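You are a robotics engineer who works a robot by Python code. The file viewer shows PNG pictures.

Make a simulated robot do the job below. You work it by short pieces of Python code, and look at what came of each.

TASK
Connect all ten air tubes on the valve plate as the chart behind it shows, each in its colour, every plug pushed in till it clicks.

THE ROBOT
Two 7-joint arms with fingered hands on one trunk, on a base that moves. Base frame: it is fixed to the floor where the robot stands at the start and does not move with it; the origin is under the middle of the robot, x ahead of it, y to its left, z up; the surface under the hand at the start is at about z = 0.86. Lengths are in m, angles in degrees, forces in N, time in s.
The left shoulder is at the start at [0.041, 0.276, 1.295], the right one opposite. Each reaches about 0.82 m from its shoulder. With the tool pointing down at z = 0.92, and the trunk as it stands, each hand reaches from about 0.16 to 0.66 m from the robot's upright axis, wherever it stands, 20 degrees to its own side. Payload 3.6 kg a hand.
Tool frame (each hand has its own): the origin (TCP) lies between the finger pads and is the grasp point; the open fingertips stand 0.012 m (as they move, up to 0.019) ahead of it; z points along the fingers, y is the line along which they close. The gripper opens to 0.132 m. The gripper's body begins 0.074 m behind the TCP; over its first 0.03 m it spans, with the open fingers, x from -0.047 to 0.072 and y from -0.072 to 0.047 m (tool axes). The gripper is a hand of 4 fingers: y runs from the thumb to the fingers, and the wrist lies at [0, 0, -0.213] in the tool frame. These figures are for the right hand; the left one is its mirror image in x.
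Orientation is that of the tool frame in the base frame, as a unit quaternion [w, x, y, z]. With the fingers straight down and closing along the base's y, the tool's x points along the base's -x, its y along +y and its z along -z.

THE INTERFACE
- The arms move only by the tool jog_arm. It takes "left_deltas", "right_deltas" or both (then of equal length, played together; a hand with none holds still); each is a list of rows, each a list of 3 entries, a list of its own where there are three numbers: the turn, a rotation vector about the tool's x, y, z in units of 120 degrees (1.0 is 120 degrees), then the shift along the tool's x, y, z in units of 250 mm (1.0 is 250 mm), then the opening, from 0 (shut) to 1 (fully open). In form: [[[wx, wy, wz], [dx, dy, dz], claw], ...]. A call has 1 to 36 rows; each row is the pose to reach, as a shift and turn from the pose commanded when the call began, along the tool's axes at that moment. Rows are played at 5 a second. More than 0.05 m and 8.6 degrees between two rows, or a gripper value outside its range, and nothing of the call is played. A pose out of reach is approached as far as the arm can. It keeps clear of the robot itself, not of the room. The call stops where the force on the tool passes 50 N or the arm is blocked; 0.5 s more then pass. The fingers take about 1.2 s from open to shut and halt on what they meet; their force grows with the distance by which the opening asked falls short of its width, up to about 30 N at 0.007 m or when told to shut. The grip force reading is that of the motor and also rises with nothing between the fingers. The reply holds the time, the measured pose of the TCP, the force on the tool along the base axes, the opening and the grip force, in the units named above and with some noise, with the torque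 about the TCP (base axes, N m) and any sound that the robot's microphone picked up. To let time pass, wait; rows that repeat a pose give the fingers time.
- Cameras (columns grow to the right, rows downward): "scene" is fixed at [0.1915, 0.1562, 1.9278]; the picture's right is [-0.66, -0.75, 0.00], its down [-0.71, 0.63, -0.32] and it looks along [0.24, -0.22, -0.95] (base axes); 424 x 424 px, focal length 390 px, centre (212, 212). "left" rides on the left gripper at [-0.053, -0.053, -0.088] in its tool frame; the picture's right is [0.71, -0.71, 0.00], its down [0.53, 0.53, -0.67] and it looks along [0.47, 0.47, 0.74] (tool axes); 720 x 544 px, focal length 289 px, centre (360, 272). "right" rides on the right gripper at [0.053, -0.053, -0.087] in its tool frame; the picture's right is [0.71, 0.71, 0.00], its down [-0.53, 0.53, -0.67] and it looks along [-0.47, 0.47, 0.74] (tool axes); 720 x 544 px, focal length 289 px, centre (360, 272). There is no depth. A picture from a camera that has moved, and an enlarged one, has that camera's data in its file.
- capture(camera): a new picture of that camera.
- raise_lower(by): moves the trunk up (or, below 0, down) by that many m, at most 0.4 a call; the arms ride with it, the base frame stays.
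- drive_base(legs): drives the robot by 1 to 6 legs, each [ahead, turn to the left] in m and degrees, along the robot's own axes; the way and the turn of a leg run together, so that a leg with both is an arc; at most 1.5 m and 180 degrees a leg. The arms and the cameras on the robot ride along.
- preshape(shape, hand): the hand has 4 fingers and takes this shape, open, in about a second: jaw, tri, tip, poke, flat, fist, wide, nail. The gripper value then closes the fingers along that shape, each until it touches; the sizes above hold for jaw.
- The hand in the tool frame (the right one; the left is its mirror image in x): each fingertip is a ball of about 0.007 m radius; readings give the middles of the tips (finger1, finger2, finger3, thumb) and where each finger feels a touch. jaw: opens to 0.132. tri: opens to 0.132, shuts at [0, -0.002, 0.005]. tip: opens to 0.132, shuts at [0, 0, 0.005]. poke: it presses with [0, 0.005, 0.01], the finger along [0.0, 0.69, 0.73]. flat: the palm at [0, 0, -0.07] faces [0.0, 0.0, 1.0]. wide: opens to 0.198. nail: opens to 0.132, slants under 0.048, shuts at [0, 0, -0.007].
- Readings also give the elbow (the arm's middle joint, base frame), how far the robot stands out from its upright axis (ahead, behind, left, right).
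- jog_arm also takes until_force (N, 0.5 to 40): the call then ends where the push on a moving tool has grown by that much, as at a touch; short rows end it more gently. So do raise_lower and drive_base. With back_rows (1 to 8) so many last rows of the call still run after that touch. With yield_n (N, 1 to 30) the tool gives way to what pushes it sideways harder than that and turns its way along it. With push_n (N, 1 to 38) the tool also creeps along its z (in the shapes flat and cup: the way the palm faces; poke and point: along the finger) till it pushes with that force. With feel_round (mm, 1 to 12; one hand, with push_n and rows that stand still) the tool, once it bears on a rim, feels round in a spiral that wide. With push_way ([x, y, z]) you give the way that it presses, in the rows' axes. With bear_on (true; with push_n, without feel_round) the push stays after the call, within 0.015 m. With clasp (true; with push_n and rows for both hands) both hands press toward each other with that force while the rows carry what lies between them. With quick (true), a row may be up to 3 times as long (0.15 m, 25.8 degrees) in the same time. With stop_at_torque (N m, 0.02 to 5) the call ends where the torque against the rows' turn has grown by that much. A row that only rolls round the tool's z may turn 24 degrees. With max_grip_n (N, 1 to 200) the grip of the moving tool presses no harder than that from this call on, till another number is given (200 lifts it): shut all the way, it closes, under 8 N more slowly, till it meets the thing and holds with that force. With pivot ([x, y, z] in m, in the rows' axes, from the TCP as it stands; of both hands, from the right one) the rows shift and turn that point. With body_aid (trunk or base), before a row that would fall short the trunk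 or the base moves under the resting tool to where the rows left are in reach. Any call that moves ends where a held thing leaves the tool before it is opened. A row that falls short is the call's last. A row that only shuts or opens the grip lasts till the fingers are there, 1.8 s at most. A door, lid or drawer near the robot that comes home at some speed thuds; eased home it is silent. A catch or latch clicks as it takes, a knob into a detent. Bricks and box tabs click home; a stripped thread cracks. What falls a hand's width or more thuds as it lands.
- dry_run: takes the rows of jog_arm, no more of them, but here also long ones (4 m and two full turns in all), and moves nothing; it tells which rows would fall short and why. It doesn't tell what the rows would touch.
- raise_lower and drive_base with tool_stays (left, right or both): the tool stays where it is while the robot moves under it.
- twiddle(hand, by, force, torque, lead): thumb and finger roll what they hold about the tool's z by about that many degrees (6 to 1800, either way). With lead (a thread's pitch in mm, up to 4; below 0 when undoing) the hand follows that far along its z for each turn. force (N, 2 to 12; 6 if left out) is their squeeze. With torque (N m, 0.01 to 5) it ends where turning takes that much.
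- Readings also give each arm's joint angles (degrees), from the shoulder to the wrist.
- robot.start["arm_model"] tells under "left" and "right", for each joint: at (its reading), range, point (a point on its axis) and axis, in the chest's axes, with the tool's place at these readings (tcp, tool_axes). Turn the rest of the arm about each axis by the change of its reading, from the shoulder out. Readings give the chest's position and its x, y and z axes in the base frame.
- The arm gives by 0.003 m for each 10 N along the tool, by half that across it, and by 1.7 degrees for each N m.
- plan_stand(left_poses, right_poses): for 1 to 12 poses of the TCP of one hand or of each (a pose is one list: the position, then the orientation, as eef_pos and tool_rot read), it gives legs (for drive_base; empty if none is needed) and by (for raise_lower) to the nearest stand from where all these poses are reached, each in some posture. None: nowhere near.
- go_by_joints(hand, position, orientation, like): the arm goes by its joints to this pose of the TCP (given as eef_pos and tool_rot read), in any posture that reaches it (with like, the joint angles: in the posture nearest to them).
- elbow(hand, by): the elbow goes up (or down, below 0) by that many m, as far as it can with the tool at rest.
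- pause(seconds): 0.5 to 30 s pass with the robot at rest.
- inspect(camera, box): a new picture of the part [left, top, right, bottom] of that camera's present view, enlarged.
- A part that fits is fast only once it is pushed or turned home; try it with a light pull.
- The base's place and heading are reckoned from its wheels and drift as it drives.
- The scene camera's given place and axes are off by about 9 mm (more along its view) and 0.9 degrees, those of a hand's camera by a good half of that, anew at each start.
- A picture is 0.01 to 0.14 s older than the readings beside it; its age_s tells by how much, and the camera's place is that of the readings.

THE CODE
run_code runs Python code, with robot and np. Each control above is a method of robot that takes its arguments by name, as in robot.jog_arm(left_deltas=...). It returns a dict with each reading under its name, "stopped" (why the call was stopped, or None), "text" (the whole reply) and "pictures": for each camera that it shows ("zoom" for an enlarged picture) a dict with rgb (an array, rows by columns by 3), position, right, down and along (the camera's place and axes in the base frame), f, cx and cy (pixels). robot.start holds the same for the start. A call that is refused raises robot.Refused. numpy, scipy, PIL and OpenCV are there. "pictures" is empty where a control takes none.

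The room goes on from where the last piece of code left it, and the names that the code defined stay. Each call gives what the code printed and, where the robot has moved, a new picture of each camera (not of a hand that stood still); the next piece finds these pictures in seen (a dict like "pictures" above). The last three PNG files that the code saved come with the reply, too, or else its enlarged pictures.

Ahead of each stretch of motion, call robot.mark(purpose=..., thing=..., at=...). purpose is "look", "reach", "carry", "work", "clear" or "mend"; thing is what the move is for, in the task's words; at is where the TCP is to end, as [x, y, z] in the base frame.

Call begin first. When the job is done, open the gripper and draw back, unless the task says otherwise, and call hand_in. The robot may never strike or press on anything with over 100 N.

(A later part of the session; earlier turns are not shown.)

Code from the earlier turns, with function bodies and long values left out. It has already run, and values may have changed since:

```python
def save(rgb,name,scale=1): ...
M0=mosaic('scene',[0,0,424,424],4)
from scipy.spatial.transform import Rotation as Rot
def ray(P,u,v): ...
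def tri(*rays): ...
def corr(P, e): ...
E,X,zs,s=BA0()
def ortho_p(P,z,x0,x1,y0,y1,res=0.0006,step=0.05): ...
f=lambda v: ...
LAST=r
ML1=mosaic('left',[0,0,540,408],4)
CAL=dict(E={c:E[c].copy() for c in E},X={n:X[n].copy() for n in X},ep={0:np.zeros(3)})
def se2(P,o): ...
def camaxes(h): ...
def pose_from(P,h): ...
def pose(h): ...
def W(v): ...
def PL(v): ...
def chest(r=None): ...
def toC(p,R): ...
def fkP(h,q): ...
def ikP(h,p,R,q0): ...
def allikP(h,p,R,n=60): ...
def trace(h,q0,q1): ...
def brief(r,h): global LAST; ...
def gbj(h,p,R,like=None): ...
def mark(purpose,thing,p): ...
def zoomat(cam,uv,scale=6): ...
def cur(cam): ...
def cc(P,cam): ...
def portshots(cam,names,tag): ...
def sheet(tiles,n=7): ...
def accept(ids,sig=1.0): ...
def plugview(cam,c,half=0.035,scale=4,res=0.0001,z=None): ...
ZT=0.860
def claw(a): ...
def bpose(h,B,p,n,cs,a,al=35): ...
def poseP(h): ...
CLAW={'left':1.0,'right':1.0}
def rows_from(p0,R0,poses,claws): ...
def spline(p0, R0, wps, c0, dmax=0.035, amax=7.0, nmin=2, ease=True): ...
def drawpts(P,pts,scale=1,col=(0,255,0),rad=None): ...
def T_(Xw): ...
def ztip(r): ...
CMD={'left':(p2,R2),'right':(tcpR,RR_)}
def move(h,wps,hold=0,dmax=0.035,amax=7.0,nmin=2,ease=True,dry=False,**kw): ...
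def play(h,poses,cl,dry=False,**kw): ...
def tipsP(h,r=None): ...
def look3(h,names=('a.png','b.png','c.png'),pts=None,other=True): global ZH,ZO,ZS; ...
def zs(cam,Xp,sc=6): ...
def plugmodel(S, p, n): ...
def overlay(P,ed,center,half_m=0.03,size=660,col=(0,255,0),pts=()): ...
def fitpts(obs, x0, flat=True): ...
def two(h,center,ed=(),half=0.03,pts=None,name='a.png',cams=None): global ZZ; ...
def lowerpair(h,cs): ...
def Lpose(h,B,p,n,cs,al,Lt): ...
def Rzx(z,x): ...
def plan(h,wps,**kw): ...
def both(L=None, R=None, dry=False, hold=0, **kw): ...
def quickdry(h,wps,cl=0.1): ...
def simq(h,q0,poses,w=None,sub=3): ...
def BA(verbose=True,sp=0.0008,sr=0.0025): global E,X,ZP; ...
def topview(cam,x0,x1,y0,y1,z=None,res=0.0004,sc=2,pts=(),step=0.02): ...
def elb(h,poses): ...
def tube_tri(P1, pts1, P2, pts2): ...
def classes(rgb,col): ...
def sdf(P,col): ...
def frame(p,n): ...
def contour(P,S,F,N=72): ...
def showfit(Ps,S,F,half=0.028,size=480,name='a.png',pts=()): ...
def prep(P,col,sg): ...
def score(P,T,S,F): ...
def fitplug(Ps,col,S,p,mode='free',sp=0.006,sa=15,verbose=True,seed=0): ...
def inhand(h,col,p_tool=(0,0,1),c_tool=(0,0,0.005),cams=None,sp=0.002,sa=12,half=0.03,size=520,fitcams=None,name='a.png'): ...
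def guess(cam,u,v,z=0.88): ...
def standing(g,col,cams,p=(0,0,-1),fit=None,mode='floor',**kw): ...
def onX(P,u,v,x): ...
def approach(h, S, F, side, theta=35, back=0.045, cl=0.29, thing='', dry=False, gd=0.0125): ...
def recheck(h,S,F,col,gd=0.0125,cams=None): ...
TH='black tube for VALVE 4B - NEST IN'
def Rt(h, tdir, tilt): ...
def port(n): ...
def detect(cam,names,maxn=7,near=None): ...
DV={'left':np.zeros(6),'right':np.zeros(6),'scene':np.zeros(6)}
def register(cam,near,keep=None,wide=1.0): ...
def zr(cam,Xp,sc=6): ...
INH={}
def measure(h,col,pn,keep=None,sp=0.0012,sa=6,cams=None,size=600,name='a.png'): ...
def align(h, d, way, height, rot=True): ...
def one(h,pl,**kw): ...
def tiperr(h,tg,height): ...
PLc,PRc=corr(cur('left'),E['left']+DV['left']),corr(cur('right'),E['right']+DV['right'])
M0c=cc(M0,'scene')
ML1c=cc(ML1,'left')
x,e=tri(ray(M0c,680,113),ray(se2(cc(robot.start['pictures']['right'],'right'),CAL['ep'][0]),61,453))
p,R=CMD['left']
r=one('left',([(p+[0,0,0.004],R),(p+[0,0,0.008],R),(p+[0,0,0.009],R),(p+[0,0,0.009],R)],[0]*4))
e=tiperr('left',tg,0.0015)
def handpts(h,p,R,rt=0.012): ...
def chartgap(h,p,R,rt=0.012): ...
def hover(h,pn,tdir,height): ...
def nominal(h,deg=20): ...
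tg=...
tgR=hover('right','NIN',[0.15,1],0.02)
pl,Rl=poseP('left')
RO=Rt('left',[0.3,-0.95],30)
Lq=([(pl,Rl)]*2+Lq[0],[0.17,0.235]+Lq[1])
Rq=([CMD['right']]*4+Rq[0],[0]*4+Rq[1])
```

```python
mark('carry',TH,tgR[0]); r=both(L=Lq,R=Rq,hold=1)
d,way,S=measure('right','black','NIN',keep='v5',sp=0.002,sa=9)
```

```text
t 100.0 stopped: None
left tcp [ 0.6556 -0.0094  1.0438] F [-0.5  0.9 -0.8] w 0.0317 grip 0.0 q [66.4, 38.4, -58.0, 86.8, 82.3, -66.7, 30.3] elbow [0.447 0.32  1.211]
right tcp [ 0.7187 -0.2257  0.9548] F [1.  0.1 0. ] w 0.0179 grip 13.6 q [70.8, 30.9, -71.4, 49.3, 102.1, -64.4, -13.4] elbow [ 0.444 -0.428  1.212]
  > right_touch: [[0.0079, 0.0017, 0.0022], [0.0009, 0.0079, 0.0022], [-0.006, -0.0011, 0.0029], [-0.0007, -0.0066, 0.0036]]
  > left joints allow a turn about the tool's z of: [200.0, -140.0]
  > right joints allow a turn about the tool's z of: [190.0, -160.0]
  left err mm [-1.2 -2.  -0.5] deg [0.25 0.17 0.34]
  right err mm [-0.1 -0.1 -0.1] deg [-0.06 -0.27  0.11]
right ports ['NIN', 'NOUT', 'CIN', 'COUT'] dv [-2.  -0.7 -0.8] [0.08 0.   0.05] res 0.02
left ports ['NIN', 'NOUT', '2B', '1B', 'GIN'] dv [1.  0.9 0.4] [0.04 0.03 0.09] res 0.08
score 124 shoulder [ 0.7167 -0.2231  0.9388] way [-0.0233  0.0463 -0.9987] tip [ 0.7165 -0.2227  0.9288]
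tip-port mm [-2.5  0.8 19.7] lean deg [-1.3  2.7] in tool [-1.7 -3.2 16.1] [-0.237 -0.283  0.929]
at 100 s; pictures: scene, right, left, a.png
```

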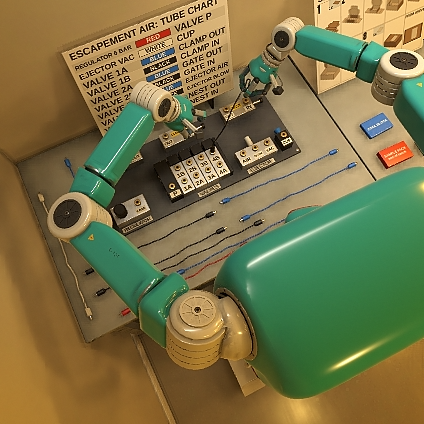

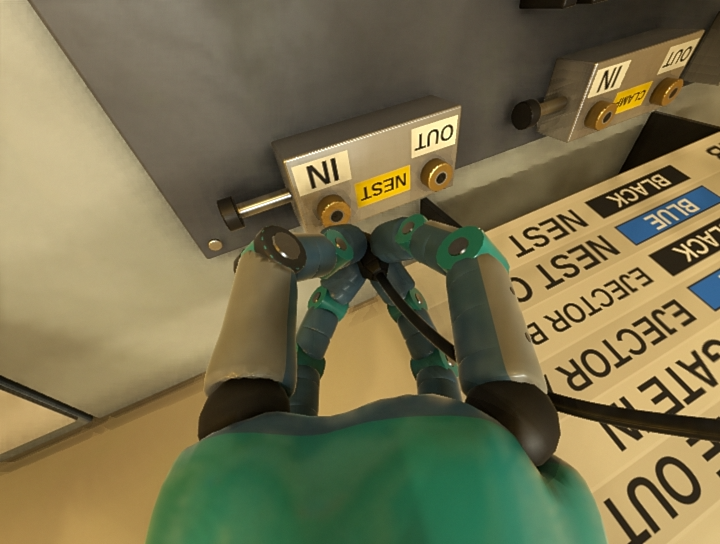

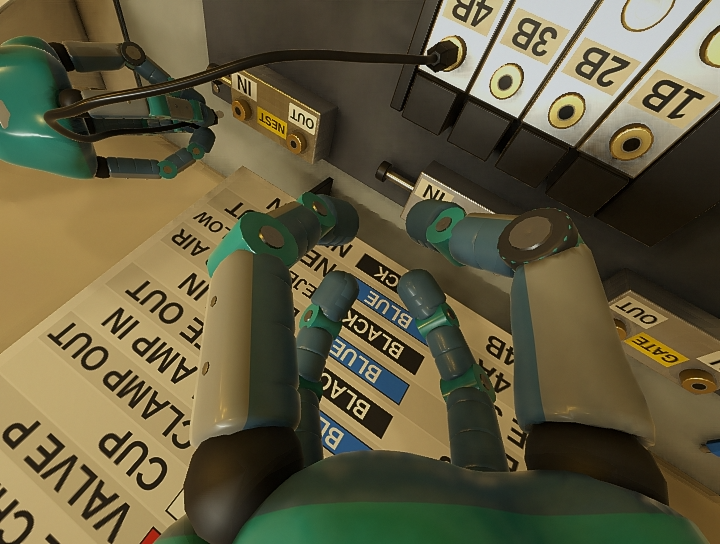

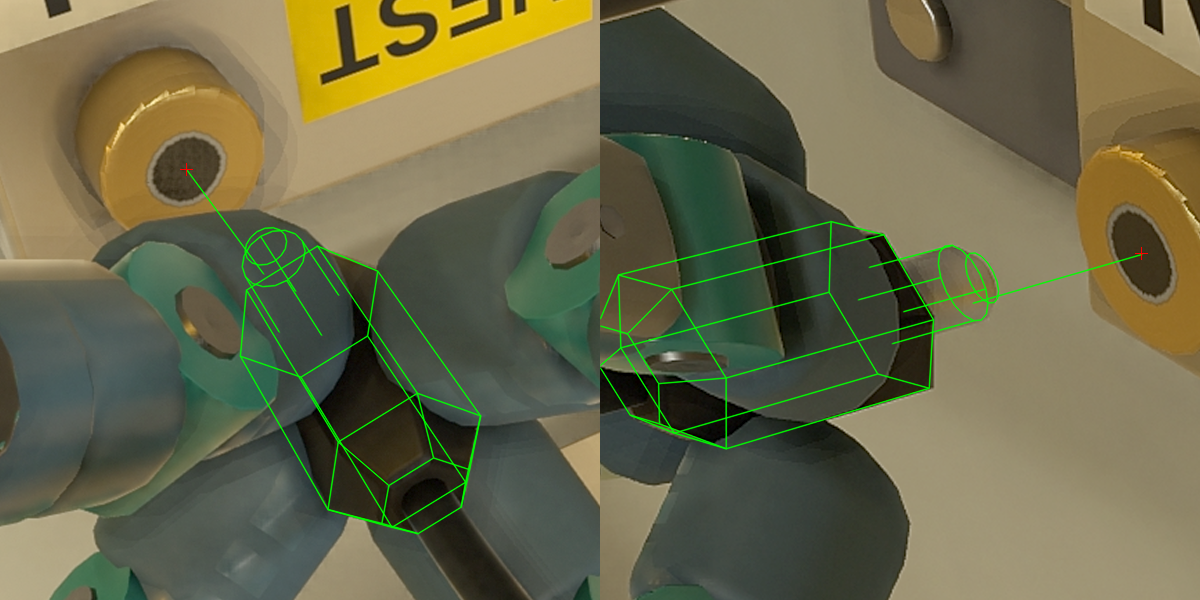

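```python
import io,contextlib
QUIET=True
def brief(r,h):
    global LAST
    LAST=r; hs=[h] if h!='both' else ['left','right']
    print('t',r['time_s'],('STOP: '+r['stopped'][:110]) if r['stopped'] else '',*[l for l in r['text'].split('\n') if l.startswith('heard')])
    for hh in hs: print(' ',hh,PL(r[hh+'_eef_pos']).round(3),'F',PL(r[hh+'_wrist_force']).round(1),'w',r[hh+'_width'],'grip',r[hh+'_gripper_force'],'q',[int(round(v)) for v in r[hh+'_joint angles']],'elb',PL(r[hh+'_elbow']).round(2))
    known=('time_s','left','right','trunk travel','robot x','stands out','chest ','heard','stopped')
    for l in r['text'].split('\n'):
        if not l.startswith(known): print('  >',l)
def quiet(f,*a,**k):
    b=io.StringIO()
    with contextlib.redirect_stdout(b): out=f(*a,**k)
    return out,b.getvalue()
def insert(h,col,pn,d,way,thing,rot=True):
    mark('work',thing,align(h,d,way,-0.010)[0])
    CMD[h]=poseP(h); tg=align(h,d,way,0.003,rot)
    if np.linalg.norm(tg[0]-CMD[h][0])>0.004:
        r=one(h,plan(h,[tg],dmax=0.008,amax=2.5),hold=1)
        if r['stopped']: return False
        (d,way,S),txt=quiet(measure,h,col,pn,sp=0.0008,sa=3,size=400,name='b.png'); print(txt.split('\n')[-2])
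    tg=align(h,d,way,0.0,rot=False); e=d.copy()
    if abs(e[2]-0.003)>0.003 or np.linalg.norm(e[:2])>0.0045: print('unexpected'); return False
    for k,gain in enumerate((0.75,0.6,0.6)):
        if np.linalg.norm(e[:2])<0.0008: break
        p,R=CMD[h]; r=one(h,([(p-[gain*e[0],gain*e[1],max(e[2]-0.002,0)*0.5],R)]*2,[0,0])); e=tiperr(h,tg,0)
    p,R=CMD[h]; dz=e[2]+0.0035; n=int(np.ceil(dz/0.002))
    r=one(h,([(p-[0.5*e[0],0.5*e[1],dz*i/n],R) for i in range(1,n+1)],[0]*n),until_force=5); e=tiperr(h,tg,0)
    if e[2]>-0.0015: print('not entered'); return False
    if r['stopped']: CMD[h]=poseP(h)
    p,R=CMD[h]; dz=e[2]+0.0160; n=int(np.ceil(dz/0.0025))
    r=one(h,([(p-[0,0,dz*i/n],R) for i in range(1,n+1)],[0]*n),until_force=24); e=tiperr(h,tg,0)
    ok='snap' in r['text']; print('SNAP' if ok else 'no snap'); return ok
ok=insert('right','black','NIN',d,way,TH)
```

```text
t 101.5 
  right [ 0.72  -0.226  0.938] F [0.4 0.2 0.4] w 0.0179 grip 13.8 q [71, 29, -73, 48, 99, -63, -13] elb [ 0.44 -0.42  1.21]
  right err mm [-0.4  1.7 -1.1] deg [-0.09  0.22  0.  ]
tip-port mm [-0.2  0.6  3. ] lean deg [-0.8 -0.4] in tool [-1.6 -3.5 15.6] [-0.234 -0.295  0.927]
t 102.8 
  right [ 0.721 -0.225  0.933] F [-0.9  0.1  3.4] w 0.0179 grip 13.5 q [70, 28, -73, 47, 99, -63, -14] elb [ 0.45 -0.42  1.21]
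  right err mm [-0.5 -0.1 -0.8] deg [ 0.02  0.29 -0.03]
tip-port by arm mm [-0.2 -1.4 -3.2]
t 104.5  heard: snap
  right [ 0.72  -0.225  0.924] F [-0.9 -2.5  9.4] w 0.018 grip 13.9 q [70, 28, -75, 45, 101, -61, -15] elb [ 0.45 -0.41  1.2 ]
  right err mm [-0.8 -0.9  2.5] deg [ 0.06 -0.01  0.03]
tip-port by arm mm [ -0.5  -2.2 -12.7]
SNAP
at 105 s; pictures: scene, right, b.png
```

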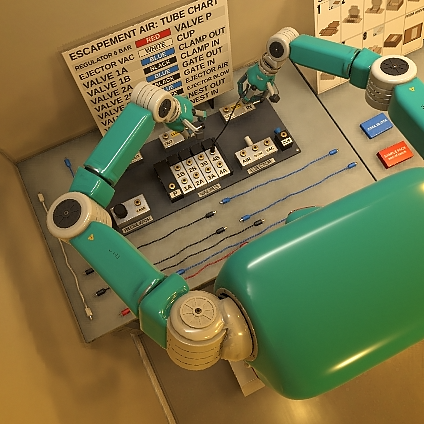

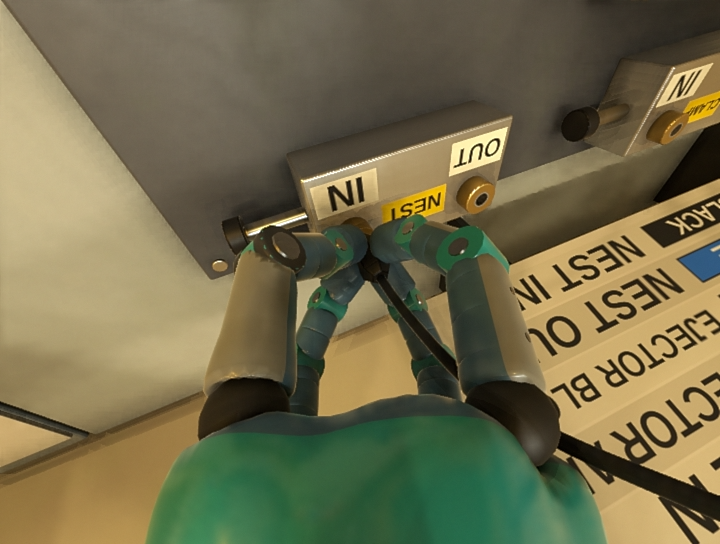

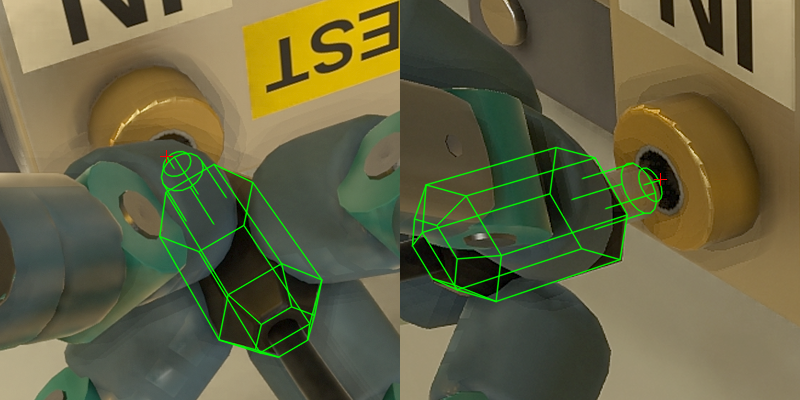

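```python
def release_path(h,wps,back=0.055,cl=0.235,dmax=0.03,amax=7):
    pl,Rl=poseP(h); c0=CLAW[h]; CLAW[h]=cl
    keep=CMD[h]; CMD[h]=(pl,Rl)
    a=plan(h,[(pl-back*Rl[:,2],Rl,cl)]+wps,dmax=dmax,amax=amax); CMD[h]=keep; CLAW[h]=c0
    up=np.array([0,0,0.002])
    return ([(pl+up,Rl)]*2+[(pl+up-0.008*Rl[:,2],Rl)]+a[0],[0.17,cl,cl]+a[1])
def delay(pl,h,n): return ([CMD[h]]*n+list(pl[0]),[CLAW[h]]*n+list(pl[1]))
C=np.array([0.367,-0.073,0.0]); RvR=Rzx([0,0,-1],[0.11,1,0])
Rq=release_path('right',[([0.62,-0.25,1.07],Rt('right',[0.3,1],14),0.3),([0.44,-0.14,1.03],RvR,0.8),(C+[0,0,0.935],RvR,1.0)])
Lq=plan('left',[([0.60,0.10,1.07],Rt('left',[0,-1],18),0.29)],dmax=0.015)
elb('left',Lq[0]); elb('right',Rq[0]); both(L=Lq,R=Rq,dry=True)
both(L=Lq,R=(Rq[0]+[(C+[0,0,z],RvR) for z in (0.9,0.87,0.858)],Rq[1]+[0.2]*3),dry=True)
save(ortho_p(cc(M0,'scene'),0.863,0.28,0.50,-0.24,0.10,0.0004,0.02),'a.png')
```

```text
left elbow min [0.419 0.326 1.214] max [0.447 0.39  1.249] q end [ 67.  54. -58.  98.  93. -80.  11.] q6 range -80.0 -67.0 q2min 40.0
right elbow min [ 0.411 -0.519  1.201] max [ 0.463 -0.333  1.319] q end [ 82.  16. -94. 114.  73. -74. 122.] q6 range -77.0 -61.0 q2min 16.0
24 rows; every row is in reach
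left fingertips at the last pose, as now bent (base frame): [[0.586, -0.076, 1.071], [0.616, -0.084, 1.071], [0.624, -0.056, 1.061], [0.594, -0.047, 1.061]]
right fingertips at the last pose, as now bent (base frame): [[0.338, -0.159, 0.933], [0.345, -0.173, 0.932], [0.33, -0.178, 0.933], [0.324, -0.165, 0.932]]
27 rows; every row is in reach
left fingertips at the last pose, as now bent (base frame): [[0.586, -0.076, 1.071], [0.616, -0.084, 1.071], [0.624, -0.056, 1.061], [0.594, -0.047, 1.061]]
right fingertips at the last pose, as now bent (base frame): [[0.337, -0.158, 0.856], [0.344, -0.173, 0.855], [0.329, -0.178, 0.856], [0.324, -0.165, 0.855]]
at 105 s; pictures: scene, a.png
```

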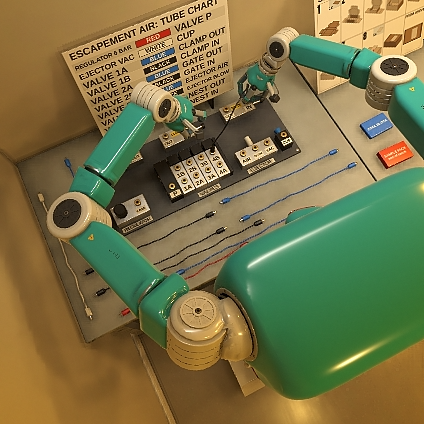

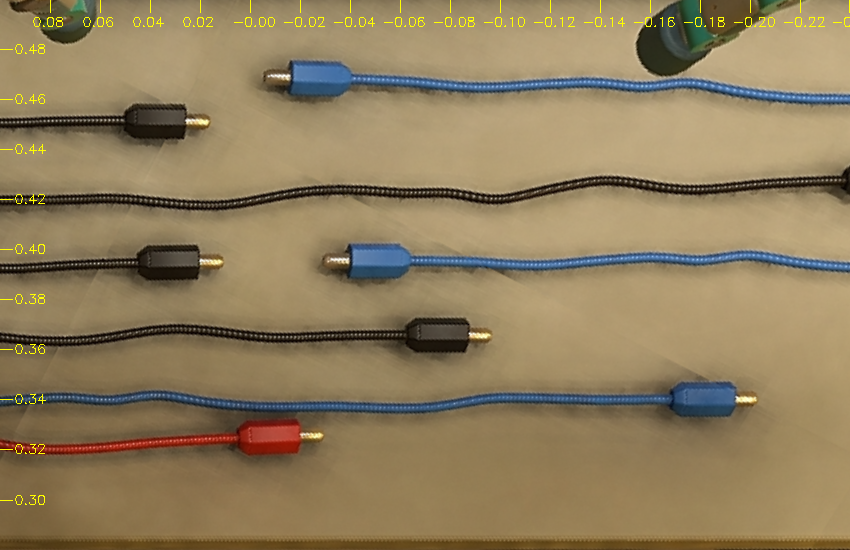

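```python
import inspect as _insp
TH='black tube 3B to BLOW'
mark('reach',TH,[0.367,-0.073,0.86])
r=both(L=Lq,R=Rq)
r=robot.preshape(shape='nail',hand='right'); brief(r,'right'); CLAW['right']=1
save(topview('right',0.29,0.50,-0.20,0.06,pts=[(0.3655,-0.077)]),'a.png')
```

```text
t 109.8 
  left [0.599 0.099 1.071] F [-0.1 -0.  -0.4] w 0.039 grip 0.0 q [68, 54, -58, 98, 94, -81, 12] elb [0.42 0.39 1.25]
  right [ 0.368 -0.073  0.934] F [0.1 0.5 0.4] w 0.132 grip 0.1 q [82, 16, -94, 115, 74, -74, 122] elb [ 0.46 -0.33  1.23]
  left err mm [-2.2 -0.1  0. ] deg [-0.16  0.35 -0.11]
  right err mm [-0.3  1.6 -0.9] deg [ 0.05  0.17 -0.13]
t 110.7 
  right [ 0.368 -0.074  0.934] F [-0.2  0.5  0.7] w 0.1319 grip 0.0 q [82, 16, -94, 115, 73, -74, 122] elb [ 0.46 -0.33  1.24]
at 111 s; pictures: scene, right, left, a.png
```

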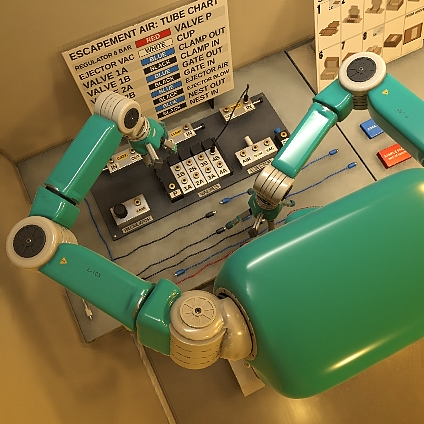

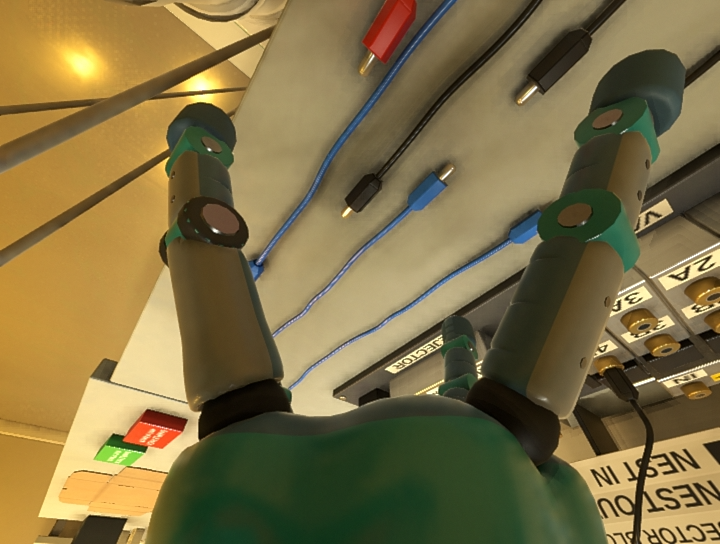

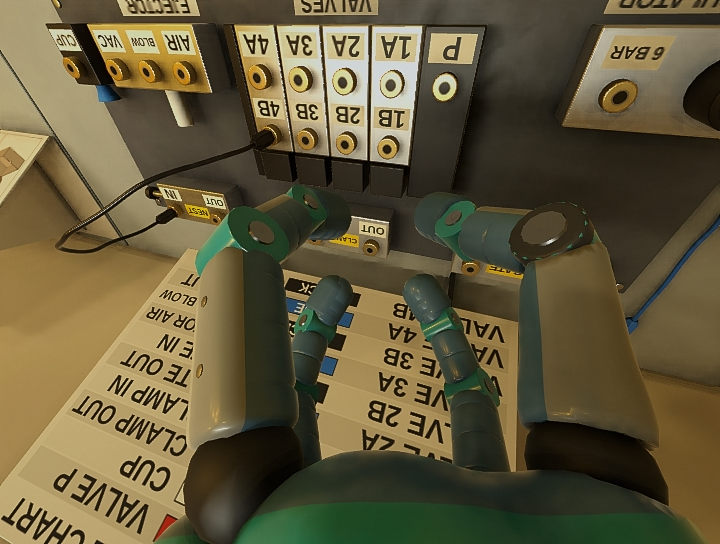

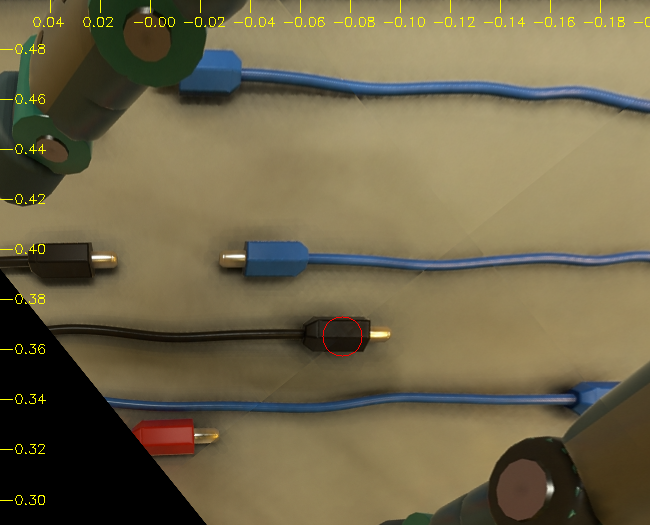

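```python
h='right'; CMD[h]=poseP(h)
g=np.array([0.3655,-0.077,ZT+0.006])
Ps=[zs('right',g,4)]
S,F=fitplug(Ps,'black',g+[0,-0.011,0],[0,-1,0],'flat',sp=0.003,sa=6); showfit(Ps,S,F)
G=S-0.0115*F[:,0]; print(G)
def pick_down(h,G,R,z0=0.857):
    p0=CMD[h][0]; n=int(np.ceil((p0[2]-z0)/0.006))
    poses=[];cl=[]
    for i in range(1,n+1):
        a=min(1,i/(0.5*n)); p=np.array([*(p0[:2]+(G[:2]-p0[:2])*a),p0[2]+(z0-p0[2])*i/n]); poses.append((p,R)); cl.append(float(max(0.165,CLAW[h]+(0.165-CLAW[h])*i/4)))
    return play(h,poses,cl,until_force=3)
r=pick_down(h,G+[0.0005,0,0],RvR)
print(tipsP(h).round(4))
```

```text
score 111 shoulder [ 0.3656 -0.084   0.866 ] way [-0.0032 -1.      0.    ] tip [ 0.3655 -0.094   0.866 ]
[ 0.3656 -0.0725  0.866 ]
t 114.6 STOP: stopped in row 14 (right hand): the force on the tool changed by as much as was asked; the commanded pose now 
  right [ 0.366 -0.072  0.86 ] F [ 0.7 -1.   3.4] w 0.022 grip 0.0 q [75, 12, -101, 106, 65, -70, 120] elb [ 0.45 -0.33  1.18]
  err mm [1.  1.2 2.8] deg [ 0.14  0.09 -0.12]
[[ 0.3773  0.0233  0.8678]
 [ 0.3845 -0.0737  0.866 ]
 [ 0.356  -0.1669  0.8692]
 [ 0.3505 -0.069   0.8668]]
at 115 s; pictures: scene, right, a.png
```

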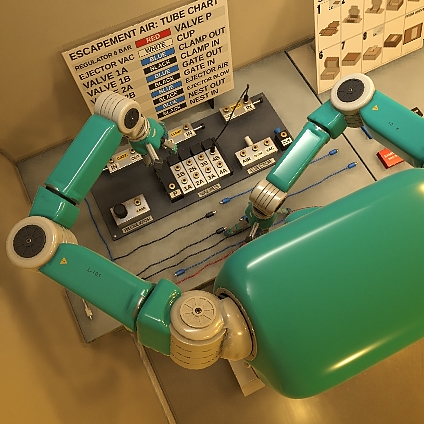

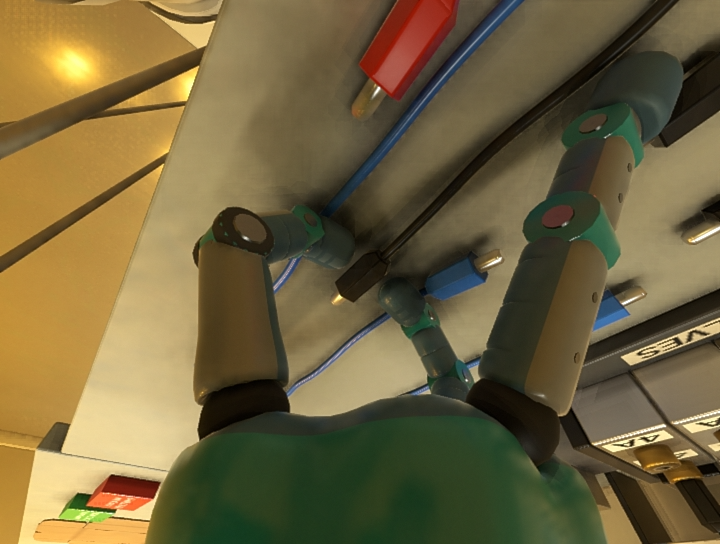

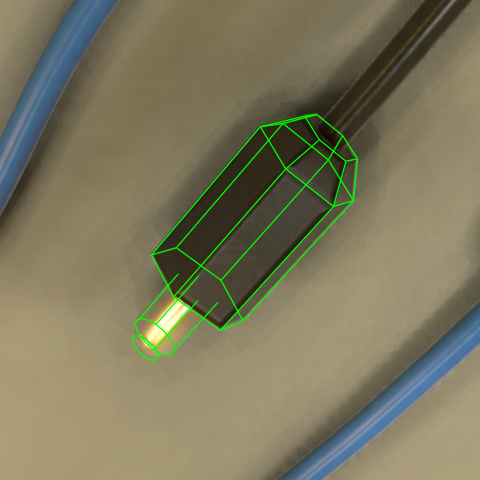

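```python
def pick_close(h):
    r=play(h,[CMD[h]]*3,[0,0,0],max_grip_n=5,push_n=3)
    CMD[h]=poseP(h); p,R=CMD[h]
    return r
r=pick_close('right')
print(r['right_width'],r['right_gripper_force'])
if 0.007<r['right_width']<0.0145:
    mark('carry',TH,[0.43,-0.125,1.206])
    p,R=CMD['right']; r=play('right',[(p+[0,0,0.008*i],R) for i in range(1,5)],[0]*4)
```

```text
t 115.7 
  right [ 0.366 -0.073  0.86 ] F [ 1.2 -0.4  3.7] w 0.0105 grip 4.6 q [75, 13, -101, 106, 65, -70, 120] elb [ 0.45 -0.33  1.18]
  err mm [ 1.3 -0.1 -0.7] deg [ 0.09 -0.03 -0.02]
0.0105 4.6
t 116.9 
  right [ 0.367 -0.073  0.892] F [0.3 0.1 0.2] w 0.01 grip 5.1 q [77, 14, -98, 110, 68, -72, 121] elb [ 0.45 -0.33  1.21]
  err mm [-0.1 -0.4  2.1] deg [-0.16  0.12 -0.08]
at 117 s; pictures: scene, right
```

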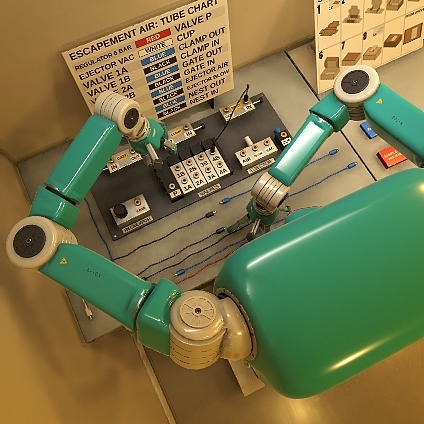

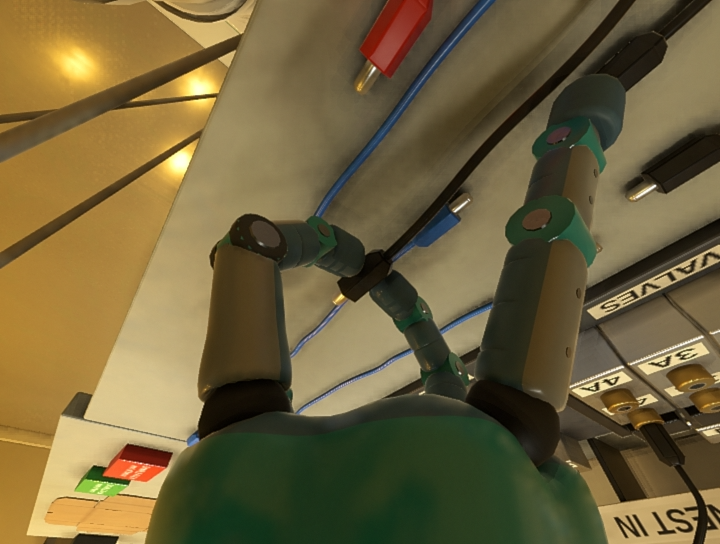

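```python
CMD['right']=poseP('right'); CMD['left']=poseP('left')
Rv=Rzx([0,0,-1],[0,1,0])
Rq=plan('right',[(np.array([0.405,-0.085,1.0]),Rv,0),(np.array([0.43,-0.11,1.12]),Rv,0),(np.array([0.43,-0.125,1.206]),Rv,0)],dmax=0.022,amax=5)
RLw=Rt('left',[0,-1],20)
Lq=plan('left',[(np.array([0.52,0.10,1.06]),Rot.from_rotvec(0.5*Rot.from_matrix(RLw@CMD['left'][1].T).as_rotvec()).as_matrix()@CMD['left'][1],0.29),(np.array([0.425,0.045,0.99]),RLw,0.29)],dmax=0.018,amax=5)
print(len(Rq[0]),len(Lq[0]))
elb('left',Lq[0]); elb('right',Rq[0])
both(L=delay(Lq,'left',max(0,len(Rq[0])-len(Lq[0]))),R=Rq,dry=True)
```

```text
17 14
left elbow min [0.38  0.396 1.188] max [0.415 0.433 1.249] q end [ 54.  53. -66. 133.  70. -73.  43.] q6 range -80.0 -72.0 q2min 53.0
right elbow min [ 0.439 -0.414  1.212] max [ 0.464 -0.334  1.4  ] q end [103.  39. -68. 114. 111. -92.  97.] q6 range -92.0 -72.0 q2min 15.0
17 rows; every row is in reach
left fingertips at the last pose, as now bent (base frame): [[0.4, -0.085, 0.991], [0.436, -0.094, 0.991], [0.445, -0.061, 0.979], [0.409, -0.051, 0.979]]
right fingertips at the last pose, as now bent (base frame): [[0.401, -0.152, 1.205], [0.39, -0.238, 1.212], [0.355, -0.319, 1.207], [0.367, -0.232, 1.212]]
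at 117 s; pictures: scene
```

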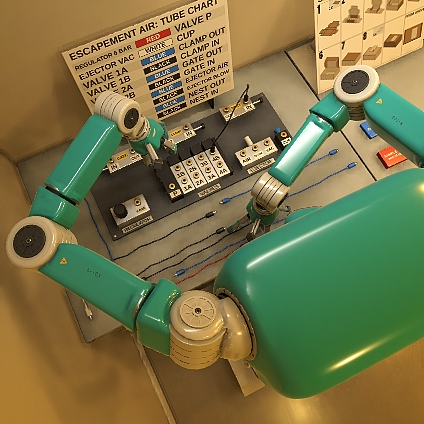

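```python
for y,z,tl in ((0.03,0.99,20),(0.02,0.99,15),(0.02,0.97,15),(0.02,0.99,10),(0.03,0.97,10)):
    RLw=Rt('left',[0,-1],tl)
    Lq=plan('left',[(np.array([0.52,0.065,1.05]),Rot.from_rotvec(0.5*Rot.from_matrix(RLw@CMD['left'][1].T).as_rotvec()).as_matrix()@CMD['left'][1],0.29),(np.array([0.425,y,z]),RLw,0.29)],dmax=0.018,amax=5)
    print(y,z,tl,end=' '); elb('left',Lq[0])
```

```text
0.03 0.99 20 left elbow min [0.401 0.391 1.186] max [0.417 0.401 1.249] q end [ 56.  51. -67. 132.  70. -73.  46.] q6 range -80.0 -73.0 q2min 51.0
0.02 0.99 15 left elbow min [0.414 0.365 1.19 ] max [0.42  0.396 1.249] q end [ 60.  46. -69. 130.  70. -78.  50.] q6 range -80.0 -77.0 q2min 46.0
0.02 0.97 15 left elbow min [0.414 0.364 1.178] max [0.417 0.396 1.249] q end [ 58.  45. -71. 128.  67. -77.  49.] q6 range -80.0 -77.0 q2min 45.0
0.02 0.99 10 left elbow min [0.417 0.346 1.197] max [0.433 0.393 1.249] q end [ 63.  43. -71. 128.  71. -82.  52.] q6 range -82.0 -80.0 q2min 43.0
0.03 0.97 10 left elbow min [0.417 0.356 1.187] max [0.425 0.393 1.249] q end [ 60.  44. -73. 128.  68. -81.  50.] q6 range -81.0 -80.0 q2min 44.0
at 117 s; pictures: none, as the robot has not moved
```

```python
def slerp(Ra,Rb,a): return Rot.from_rotvec(a*Rot.from_matrix(Rb@Ra.T).as_rotvec()).as_matrix()@Ra
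RLw=Rt('left',[0,-1],20)
Lq=plan('left',[(np.array([0.52,0.065,1.05]),slerp(CMD['left'][1],RLw,0.5),0.29),(np.array([0.425,0.03,0.99]),RLw,0.29)],dmax=0.018,amax=5)
mark('carry',TH,[0.43,-0.125,1.206])
r=both(L=delay(Lq,'left',max(0,len(Rq[0])-len(Lq[0]))),R=Rq,hold=2)
```

```text
t 120.8 
  left [0.427 0.03  0.989] F [-0.2 -0.4  0.3] w 0.0393 grip 0.1 q [56, 50, -66, 132, 70, -74, 46] elb [0.41 0.39 1.18]
  right [ 0.429 -0.123  1.204] F [ 0.3 -0.   0.3] w 0.0099 grip 5.2 q [104, 39, -67, 115, 111, -92, 97] elb [ 0.44 -0.41  1.4 ]
  left err mm [ 2.7 -0.5 -0. ] deg [0.37 0.1  0.05]
  right err mm [-0.2  2.5 -1.6] deg [ 0.14 -0.11  0.21]
at 121 s; pictures: scene, right, left
```

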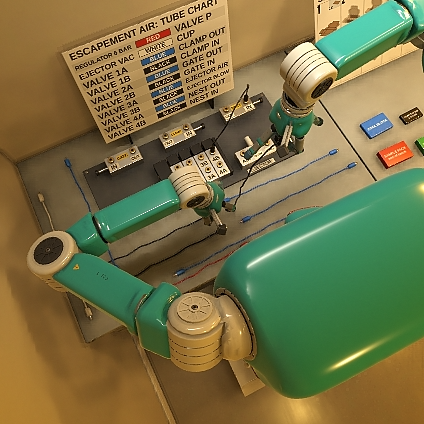

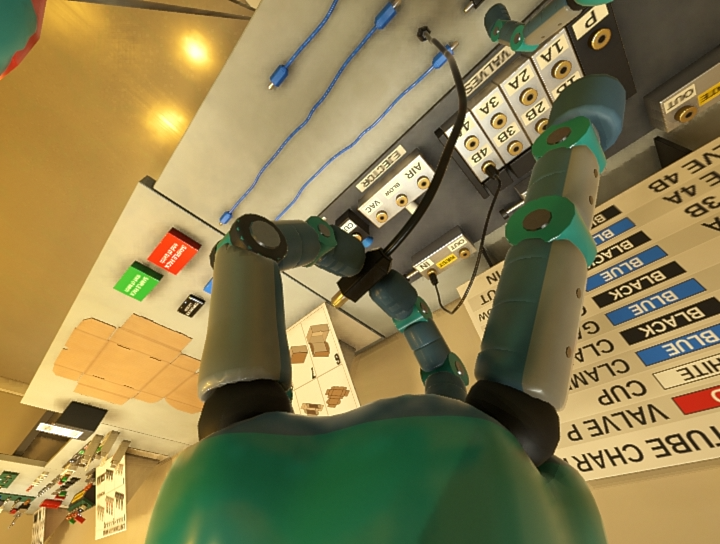

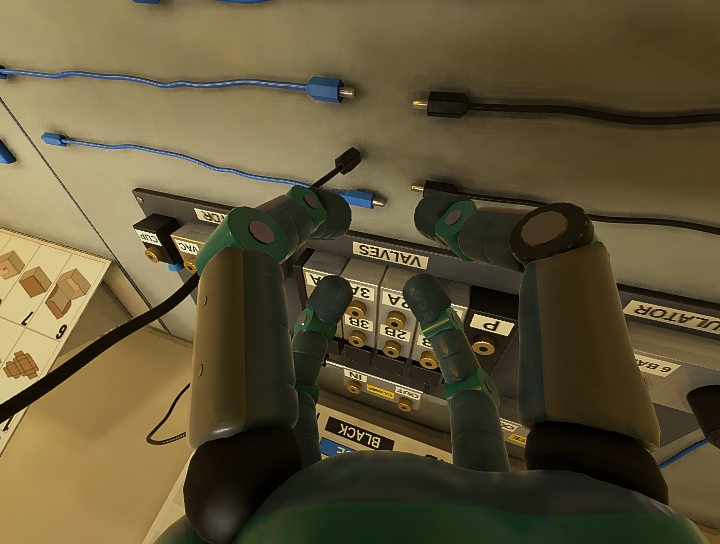

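```python
g=guess('left',348,160); print(g, guess('right',424,34))
S,F=standing(g,'black',('left','right'),(0,0.25,-1))
```

```text
[ 0.4323 -0.0276  0.88  ] [ 0.4337 -0.0266  0.88  ]
score 158 shoulder [ 0.4336 -0.027   0.8701] way [ 0.0387  0.0023 -0.9992] tip [ 0.434  -0.027   0.8601]
at 121 s; pictures: a.png
```

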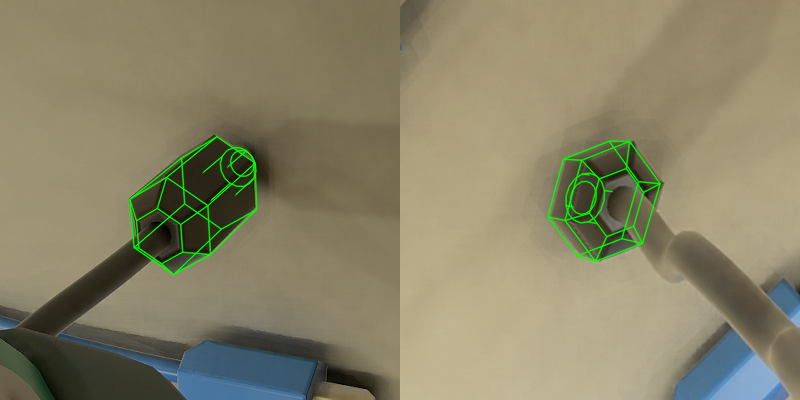

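```python
approach('left',S,F,[0,-1,0],thing=TH,dry=True)
approach('left',S,F,[0,-1,0],theta=30,thing=TH,dry=True)
```

```text
left elbow min [0.357 0.376 1.1  ] max [0.398 0.403 1.179] q end [ 40.  42. -71. 117.  55. -51.  33.] q6 range -72.0 -51.0 q2min 42.0
tool z [ 0.0318 -0.5717 -0.8199]
11 rows; every row is in reach
left fingertips at the last pose, as now bent (base frame): [[0.387, -0.152, 0.892], [0.422, -0.162, 0.894], [0.431, -0.133, 0.873], [0.396, -0.123, 0.871]]
left elbow min [0.372 0.364 1.105] max [0.399 0.39  1.179] q end [ 43.  41. -73. 117.  53. -57.  38.] q6 range -72.0 -57.0 q2min 41.0
tool z [ 0.0336 -0.498  -0.8665]
10 rows; every row is in reach
left fingertips at the last pose, as now bent (base frame): [[0.387, -0.153, 0.891], [0.422, -0.162, 0.892], [0.431, -0.132, 0.874], [0.396, -0.122, 0.872]]
at 121 s; pictures: scene
```

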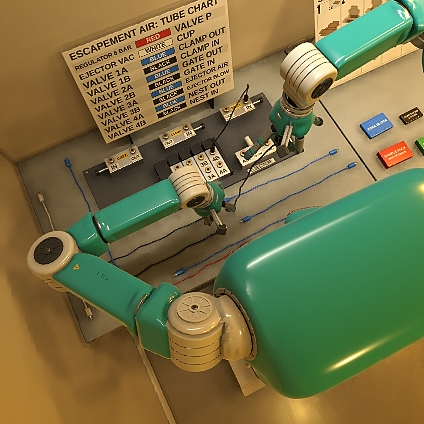

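```python
r=approach('left',S,F,[0,-1,0],theta=33,thing=TH)
S,F=recheck('left',S,F,'black')
```

```text
left elbow min [0.363 0.372 1.102] max [0.398 0.398 1.179] q end [ 41.  42. -72. 117.  54. -54.  35.] q6 range -72.0 -54.0 q2min 42.0
tool z [ 0.0325 -0.5427 -0.8393]
10 rows; every row is in reach
left fingertips at the last pose, as now bent (base frame): [[0.387, -0.152, 0.892], [0.422, -0.162, 0.893], [0.431, -0.133, 0.873], [0.396, -0.123, 0.872]]
t 123.7 
  left [ 0.432 -0.025  0.886] F [-0.4 -0.2  0.7] w 0.0393 grip 0.0 q [42, 42, -72, 118, 53, -54, 36] elb [0.37 0.37 1.1 ]
  left err mm [-1.8 -2.1  0.2] deg [-0.27 -0.23 -0.1 ]
[[-0.0255, 0.0, 0.0052], [0.0008, 0.0264, 0.0053], [0.0257, -0.0007, 0.0053], [0.0008, -0.0262, 0.0046]]
score 118 shoulder [ 0.4326 -0.0292  0.8701] way [ 0.0106 -0.0272 -0.9996] tip [ 0.4327 -0.0295  0.8601]
grasp point in tool [0.8 0.7 5.2] angle 31.6
at 124 s; pictures: scene, left, a.png
```

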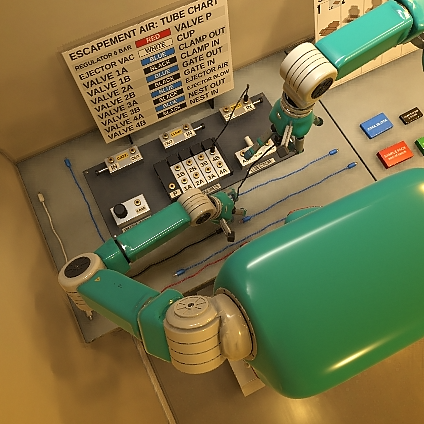

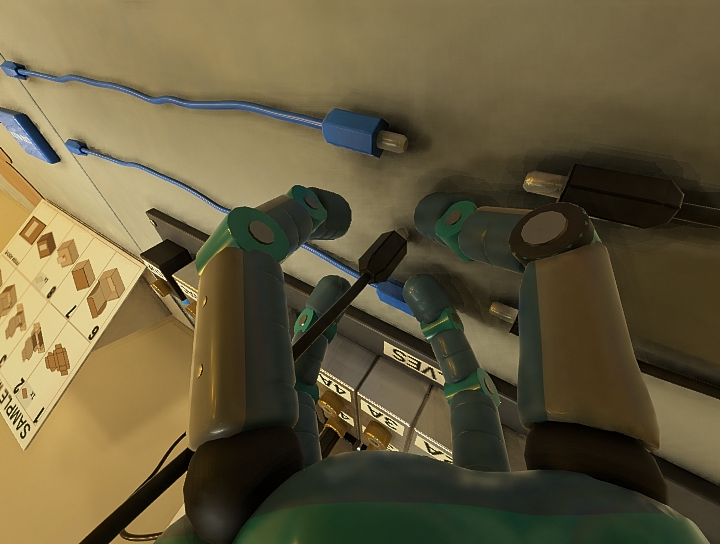

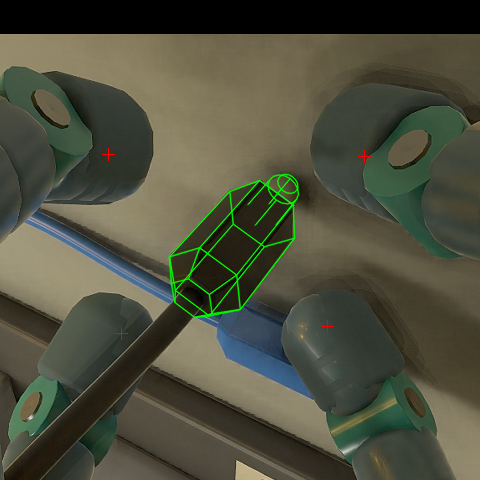

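```python
r=both(L=([CMD['left']]*4,[0.2,0.12,0,0]),max_grip_n=13)
print(r['left_fingertips'])
CMD['left']=poseP('left'); CMD['right']=poseP('right')
Rq=plan('right',[(np.array([0.432,-0.20,1.06]),Rv,0),(np.array([0.432,-0.236,0.91]),Rv,0),(np.array([0.432,-0.236,0.869]),Rv,0)],dmax=0.028,amax=5)
pL,RL_=CMD['left']
Lq=plan('left',[(pL+[0,0,0.03],RL_,0),(np.array([0.43,-0.01,0.96]),Rt('left',[0,-1],25),0)],dmax=0.008,amax=5)
print(len(Rq[0]),len(Lq[0])); elb('left',Lq[0]); elb('right',Rq[0]); both(L=Lq,R=Rq,dry=True)
```

```text
t 126.3 
  left [ 0.433 -0.024  0.886] F [-0.1 -0.5  0.6] w 0.0165 grip 13.1 q [42, 42, -72, 118, 53, -54, 36] elb [0.37 0.37 1.1 ]
  left err mm [-1.6 -1.6  0.1] deg [-0.22 -0.24 -0.04]
[[-0.0109, 0.0003, 0.0031], [0.0004, 0.0108, 0.0026], [0.0094, 0.0006, 0.0035], [-0.0006, -0.0109, 0.0028]]
15 12
left elbow min [0.365 0.368 1.104] max [0.4   0.374 1.15 ] q end [ 52.  44. -68. 126.  63. -68.  44.] q6 range -68.0 -54.0 q2min 42.0
right elbow min [ 0.41  -0.508  1.2  ] max [ 0.439 -0.42   1.393] q end [ 66.  44. -95. 117.  62. -69.  91.] q6 range -90.0 -69.0 q2min 40.0
15 rows; every row is in reach
left fingertips at the last pose, as now bent (base frame): [[0.403, -0.13, 0.96], [0.418, -0.134, 0.96], [0.421, -0.121, 0.954], [0.407, -0.116, 0.954]]
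right fingertips at the last pose, as now bent (base frame): [[0.374, -0.264, 0.871], [0.361, -0.349, 0.877], [0.327, -0.43, 0.873], [0.34, -0.344, 0.877]]
at 126 s; pictures: scene, left
```

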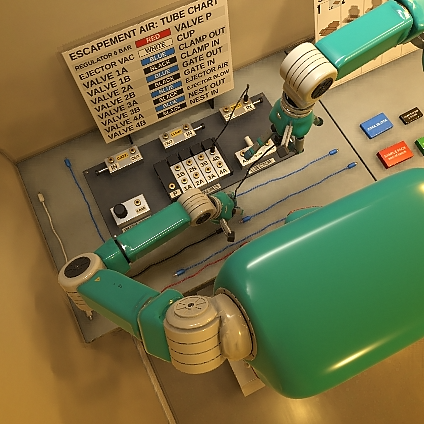

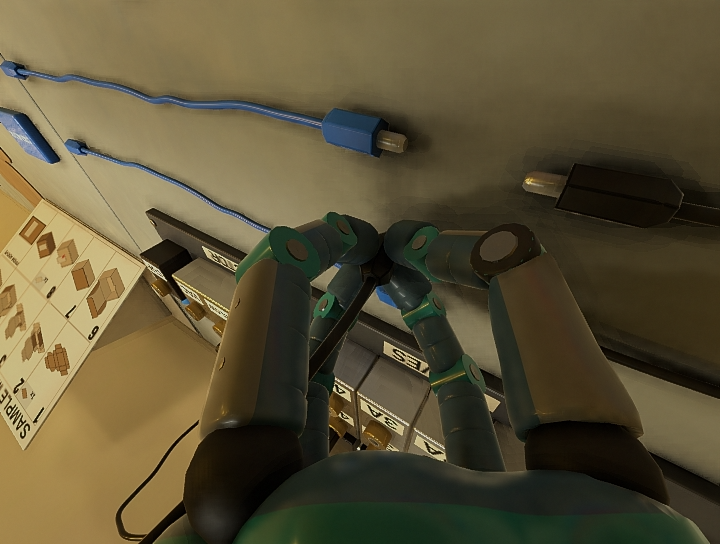

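```python
mark('carry',TH,[0.432,-0.236,0.869])
r=both(L=Lq,R=Rq,hold=1)
```

```text
t 129.9 
  left [ 0.431 -0.008  0.959] F [ 0.  -0.1  0. ] w 0.0166 grip 12.3 q [52, 44, -68, 126, 64, -69, 44] elb [0.4  0.37 1.15]
  right [ 0.429 -0.239  0.872] F [ 1.4  0.9 -0.4] w 0.0092 grip 4.4 q [66, 45, -95, 118, 62, -70, 91] elb [ 0.41 -0.5   1.2 ]
  left err mm [ 0.7  0.4 -0.4] deg [-0.25 -0.03 -0.17]
  right err mm [-1.3 -3.   2.5] deg [-0.5  -0.2   0.29]
at 130 s; pictures: scene, right, left
```

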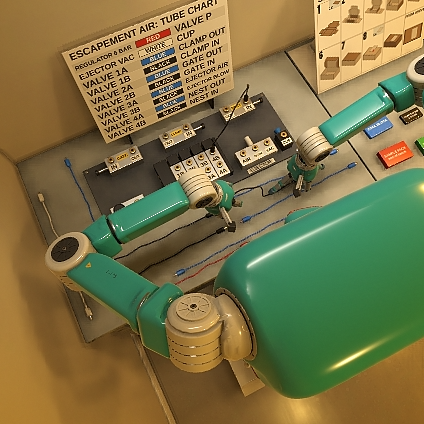

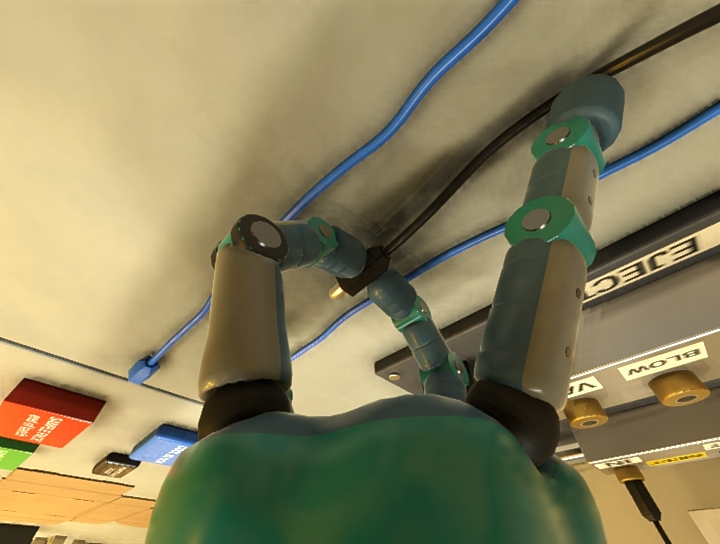

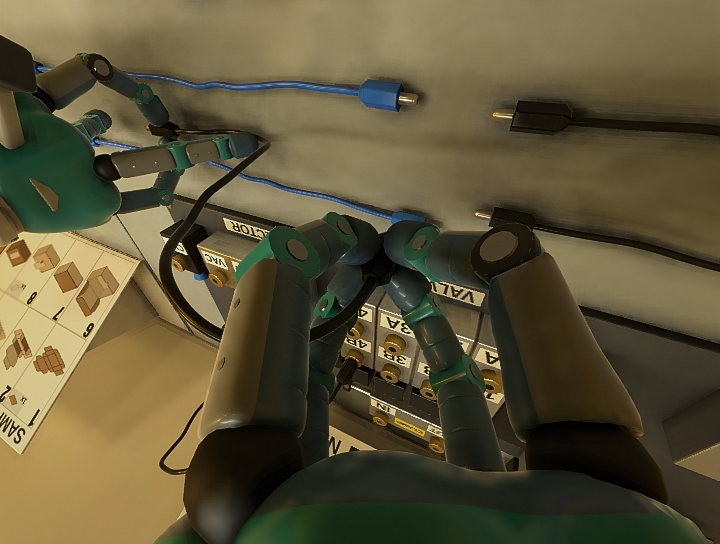

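```python
def let_go_and_stand(dry=False,yL=-0.03,zL=1.14):
    CMD['left']=poseP('left'); pR,RR=CMD['right']=poseP('right')
    RRw=Rt('right',[0,1],22)
    c0=CLAW['right']; CLAW['right']=0.2
    a=plan('right',[(pR+[0,-0.004,0.035],RR,0.25),(np.array([0.43,pR[1]-0.042,0.99]),RRw,1.0)],dmax=0.02,amax=7); CLAW['right']=c0
    Rq=([(pR,RR)]*2+a[0],[0.2,0.2]+a[1])
    Lq=delay(plan('left',[(np.array([0.427,yL,zL]),Rt('left',[0,-1],0),0)],dmax=0.022,amax=5),'left',5)
    elb('left',Lq[0]); elb('right',Rq[0]); rr=both(L=Lq,R=Rq,dry=True)
    if dry or 'every row' not in rr['text']: return
    mark('reach',TH,[0.43,-0.2,0.885]); r=both(L=Lq,R=Rq)
    r=robot.preshape(shape='jaw',hand='right'); brief(r,'right'); CLAW['right']=1
let_go_and_stand()
```

```text
left elbow min [0.399 0.249 1.149] max [0.477 0.369 1.294] q end [  85.   30.  -60.  118.   95. -101.   61.] q6 range -101.0 -68.0 q2min 30.0
right elbow min [ 0.326 -0.606  1.201] max [ 0.41  -0.501  1.302] q end [ 72.  75. -91. 132.  85. -47.  24.] q6 range -71.0 -47.0 q2min 44.0
15 rows; every row is in reach
left fingertips at the last pose, as now bent (base frame): [[0.394, -0.148, 1.137], [0.409, -0.152, 1.137], [0.412, -0.138, 1.137], [0.398, -0.133, 1.137]]
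right fingertips at the last pose, as now bent (base frame): [[0.295, -0.317, 1.012], [0.346, -0.385, 0.998], [0.382, -0.459, 0.967], [0.328, -0.395, 0.992]]
t 134.0 
  left [ 0.428 -0.03   1.141] F [-0.5  0.6  0.1] w 0.0166 grip 13.2 q [90, 32, -62, 118, 98, -98, 61] elb [0.47 0.25 1.31]
  right [ 0.429 -0.281  0.989] F [ 0.3 -0.   0.3] w 0.132 grip 0.1 q [72, 76, -90, 133, 85, -48, 24] elb [ 0.32 -0.61  1.3 ]
  left err mm [-0.1 -1.7  0.7] deg [0.03 0.09 0.42]
  right err mm [ 0.8 -0.  -0.8] deg [ 0.07 -0.06 -0.31]
t 135.0 
  right [ 0.429 -0.281  0.989] F [-0.5  0.5 -0.2] w 0.132 grip 0.0 q [72, 76, -90, 133, 85, -48, 24] elb [ 0.32 -0.61  1.3 ]
at 135 s; pictures: scene, right, left
```

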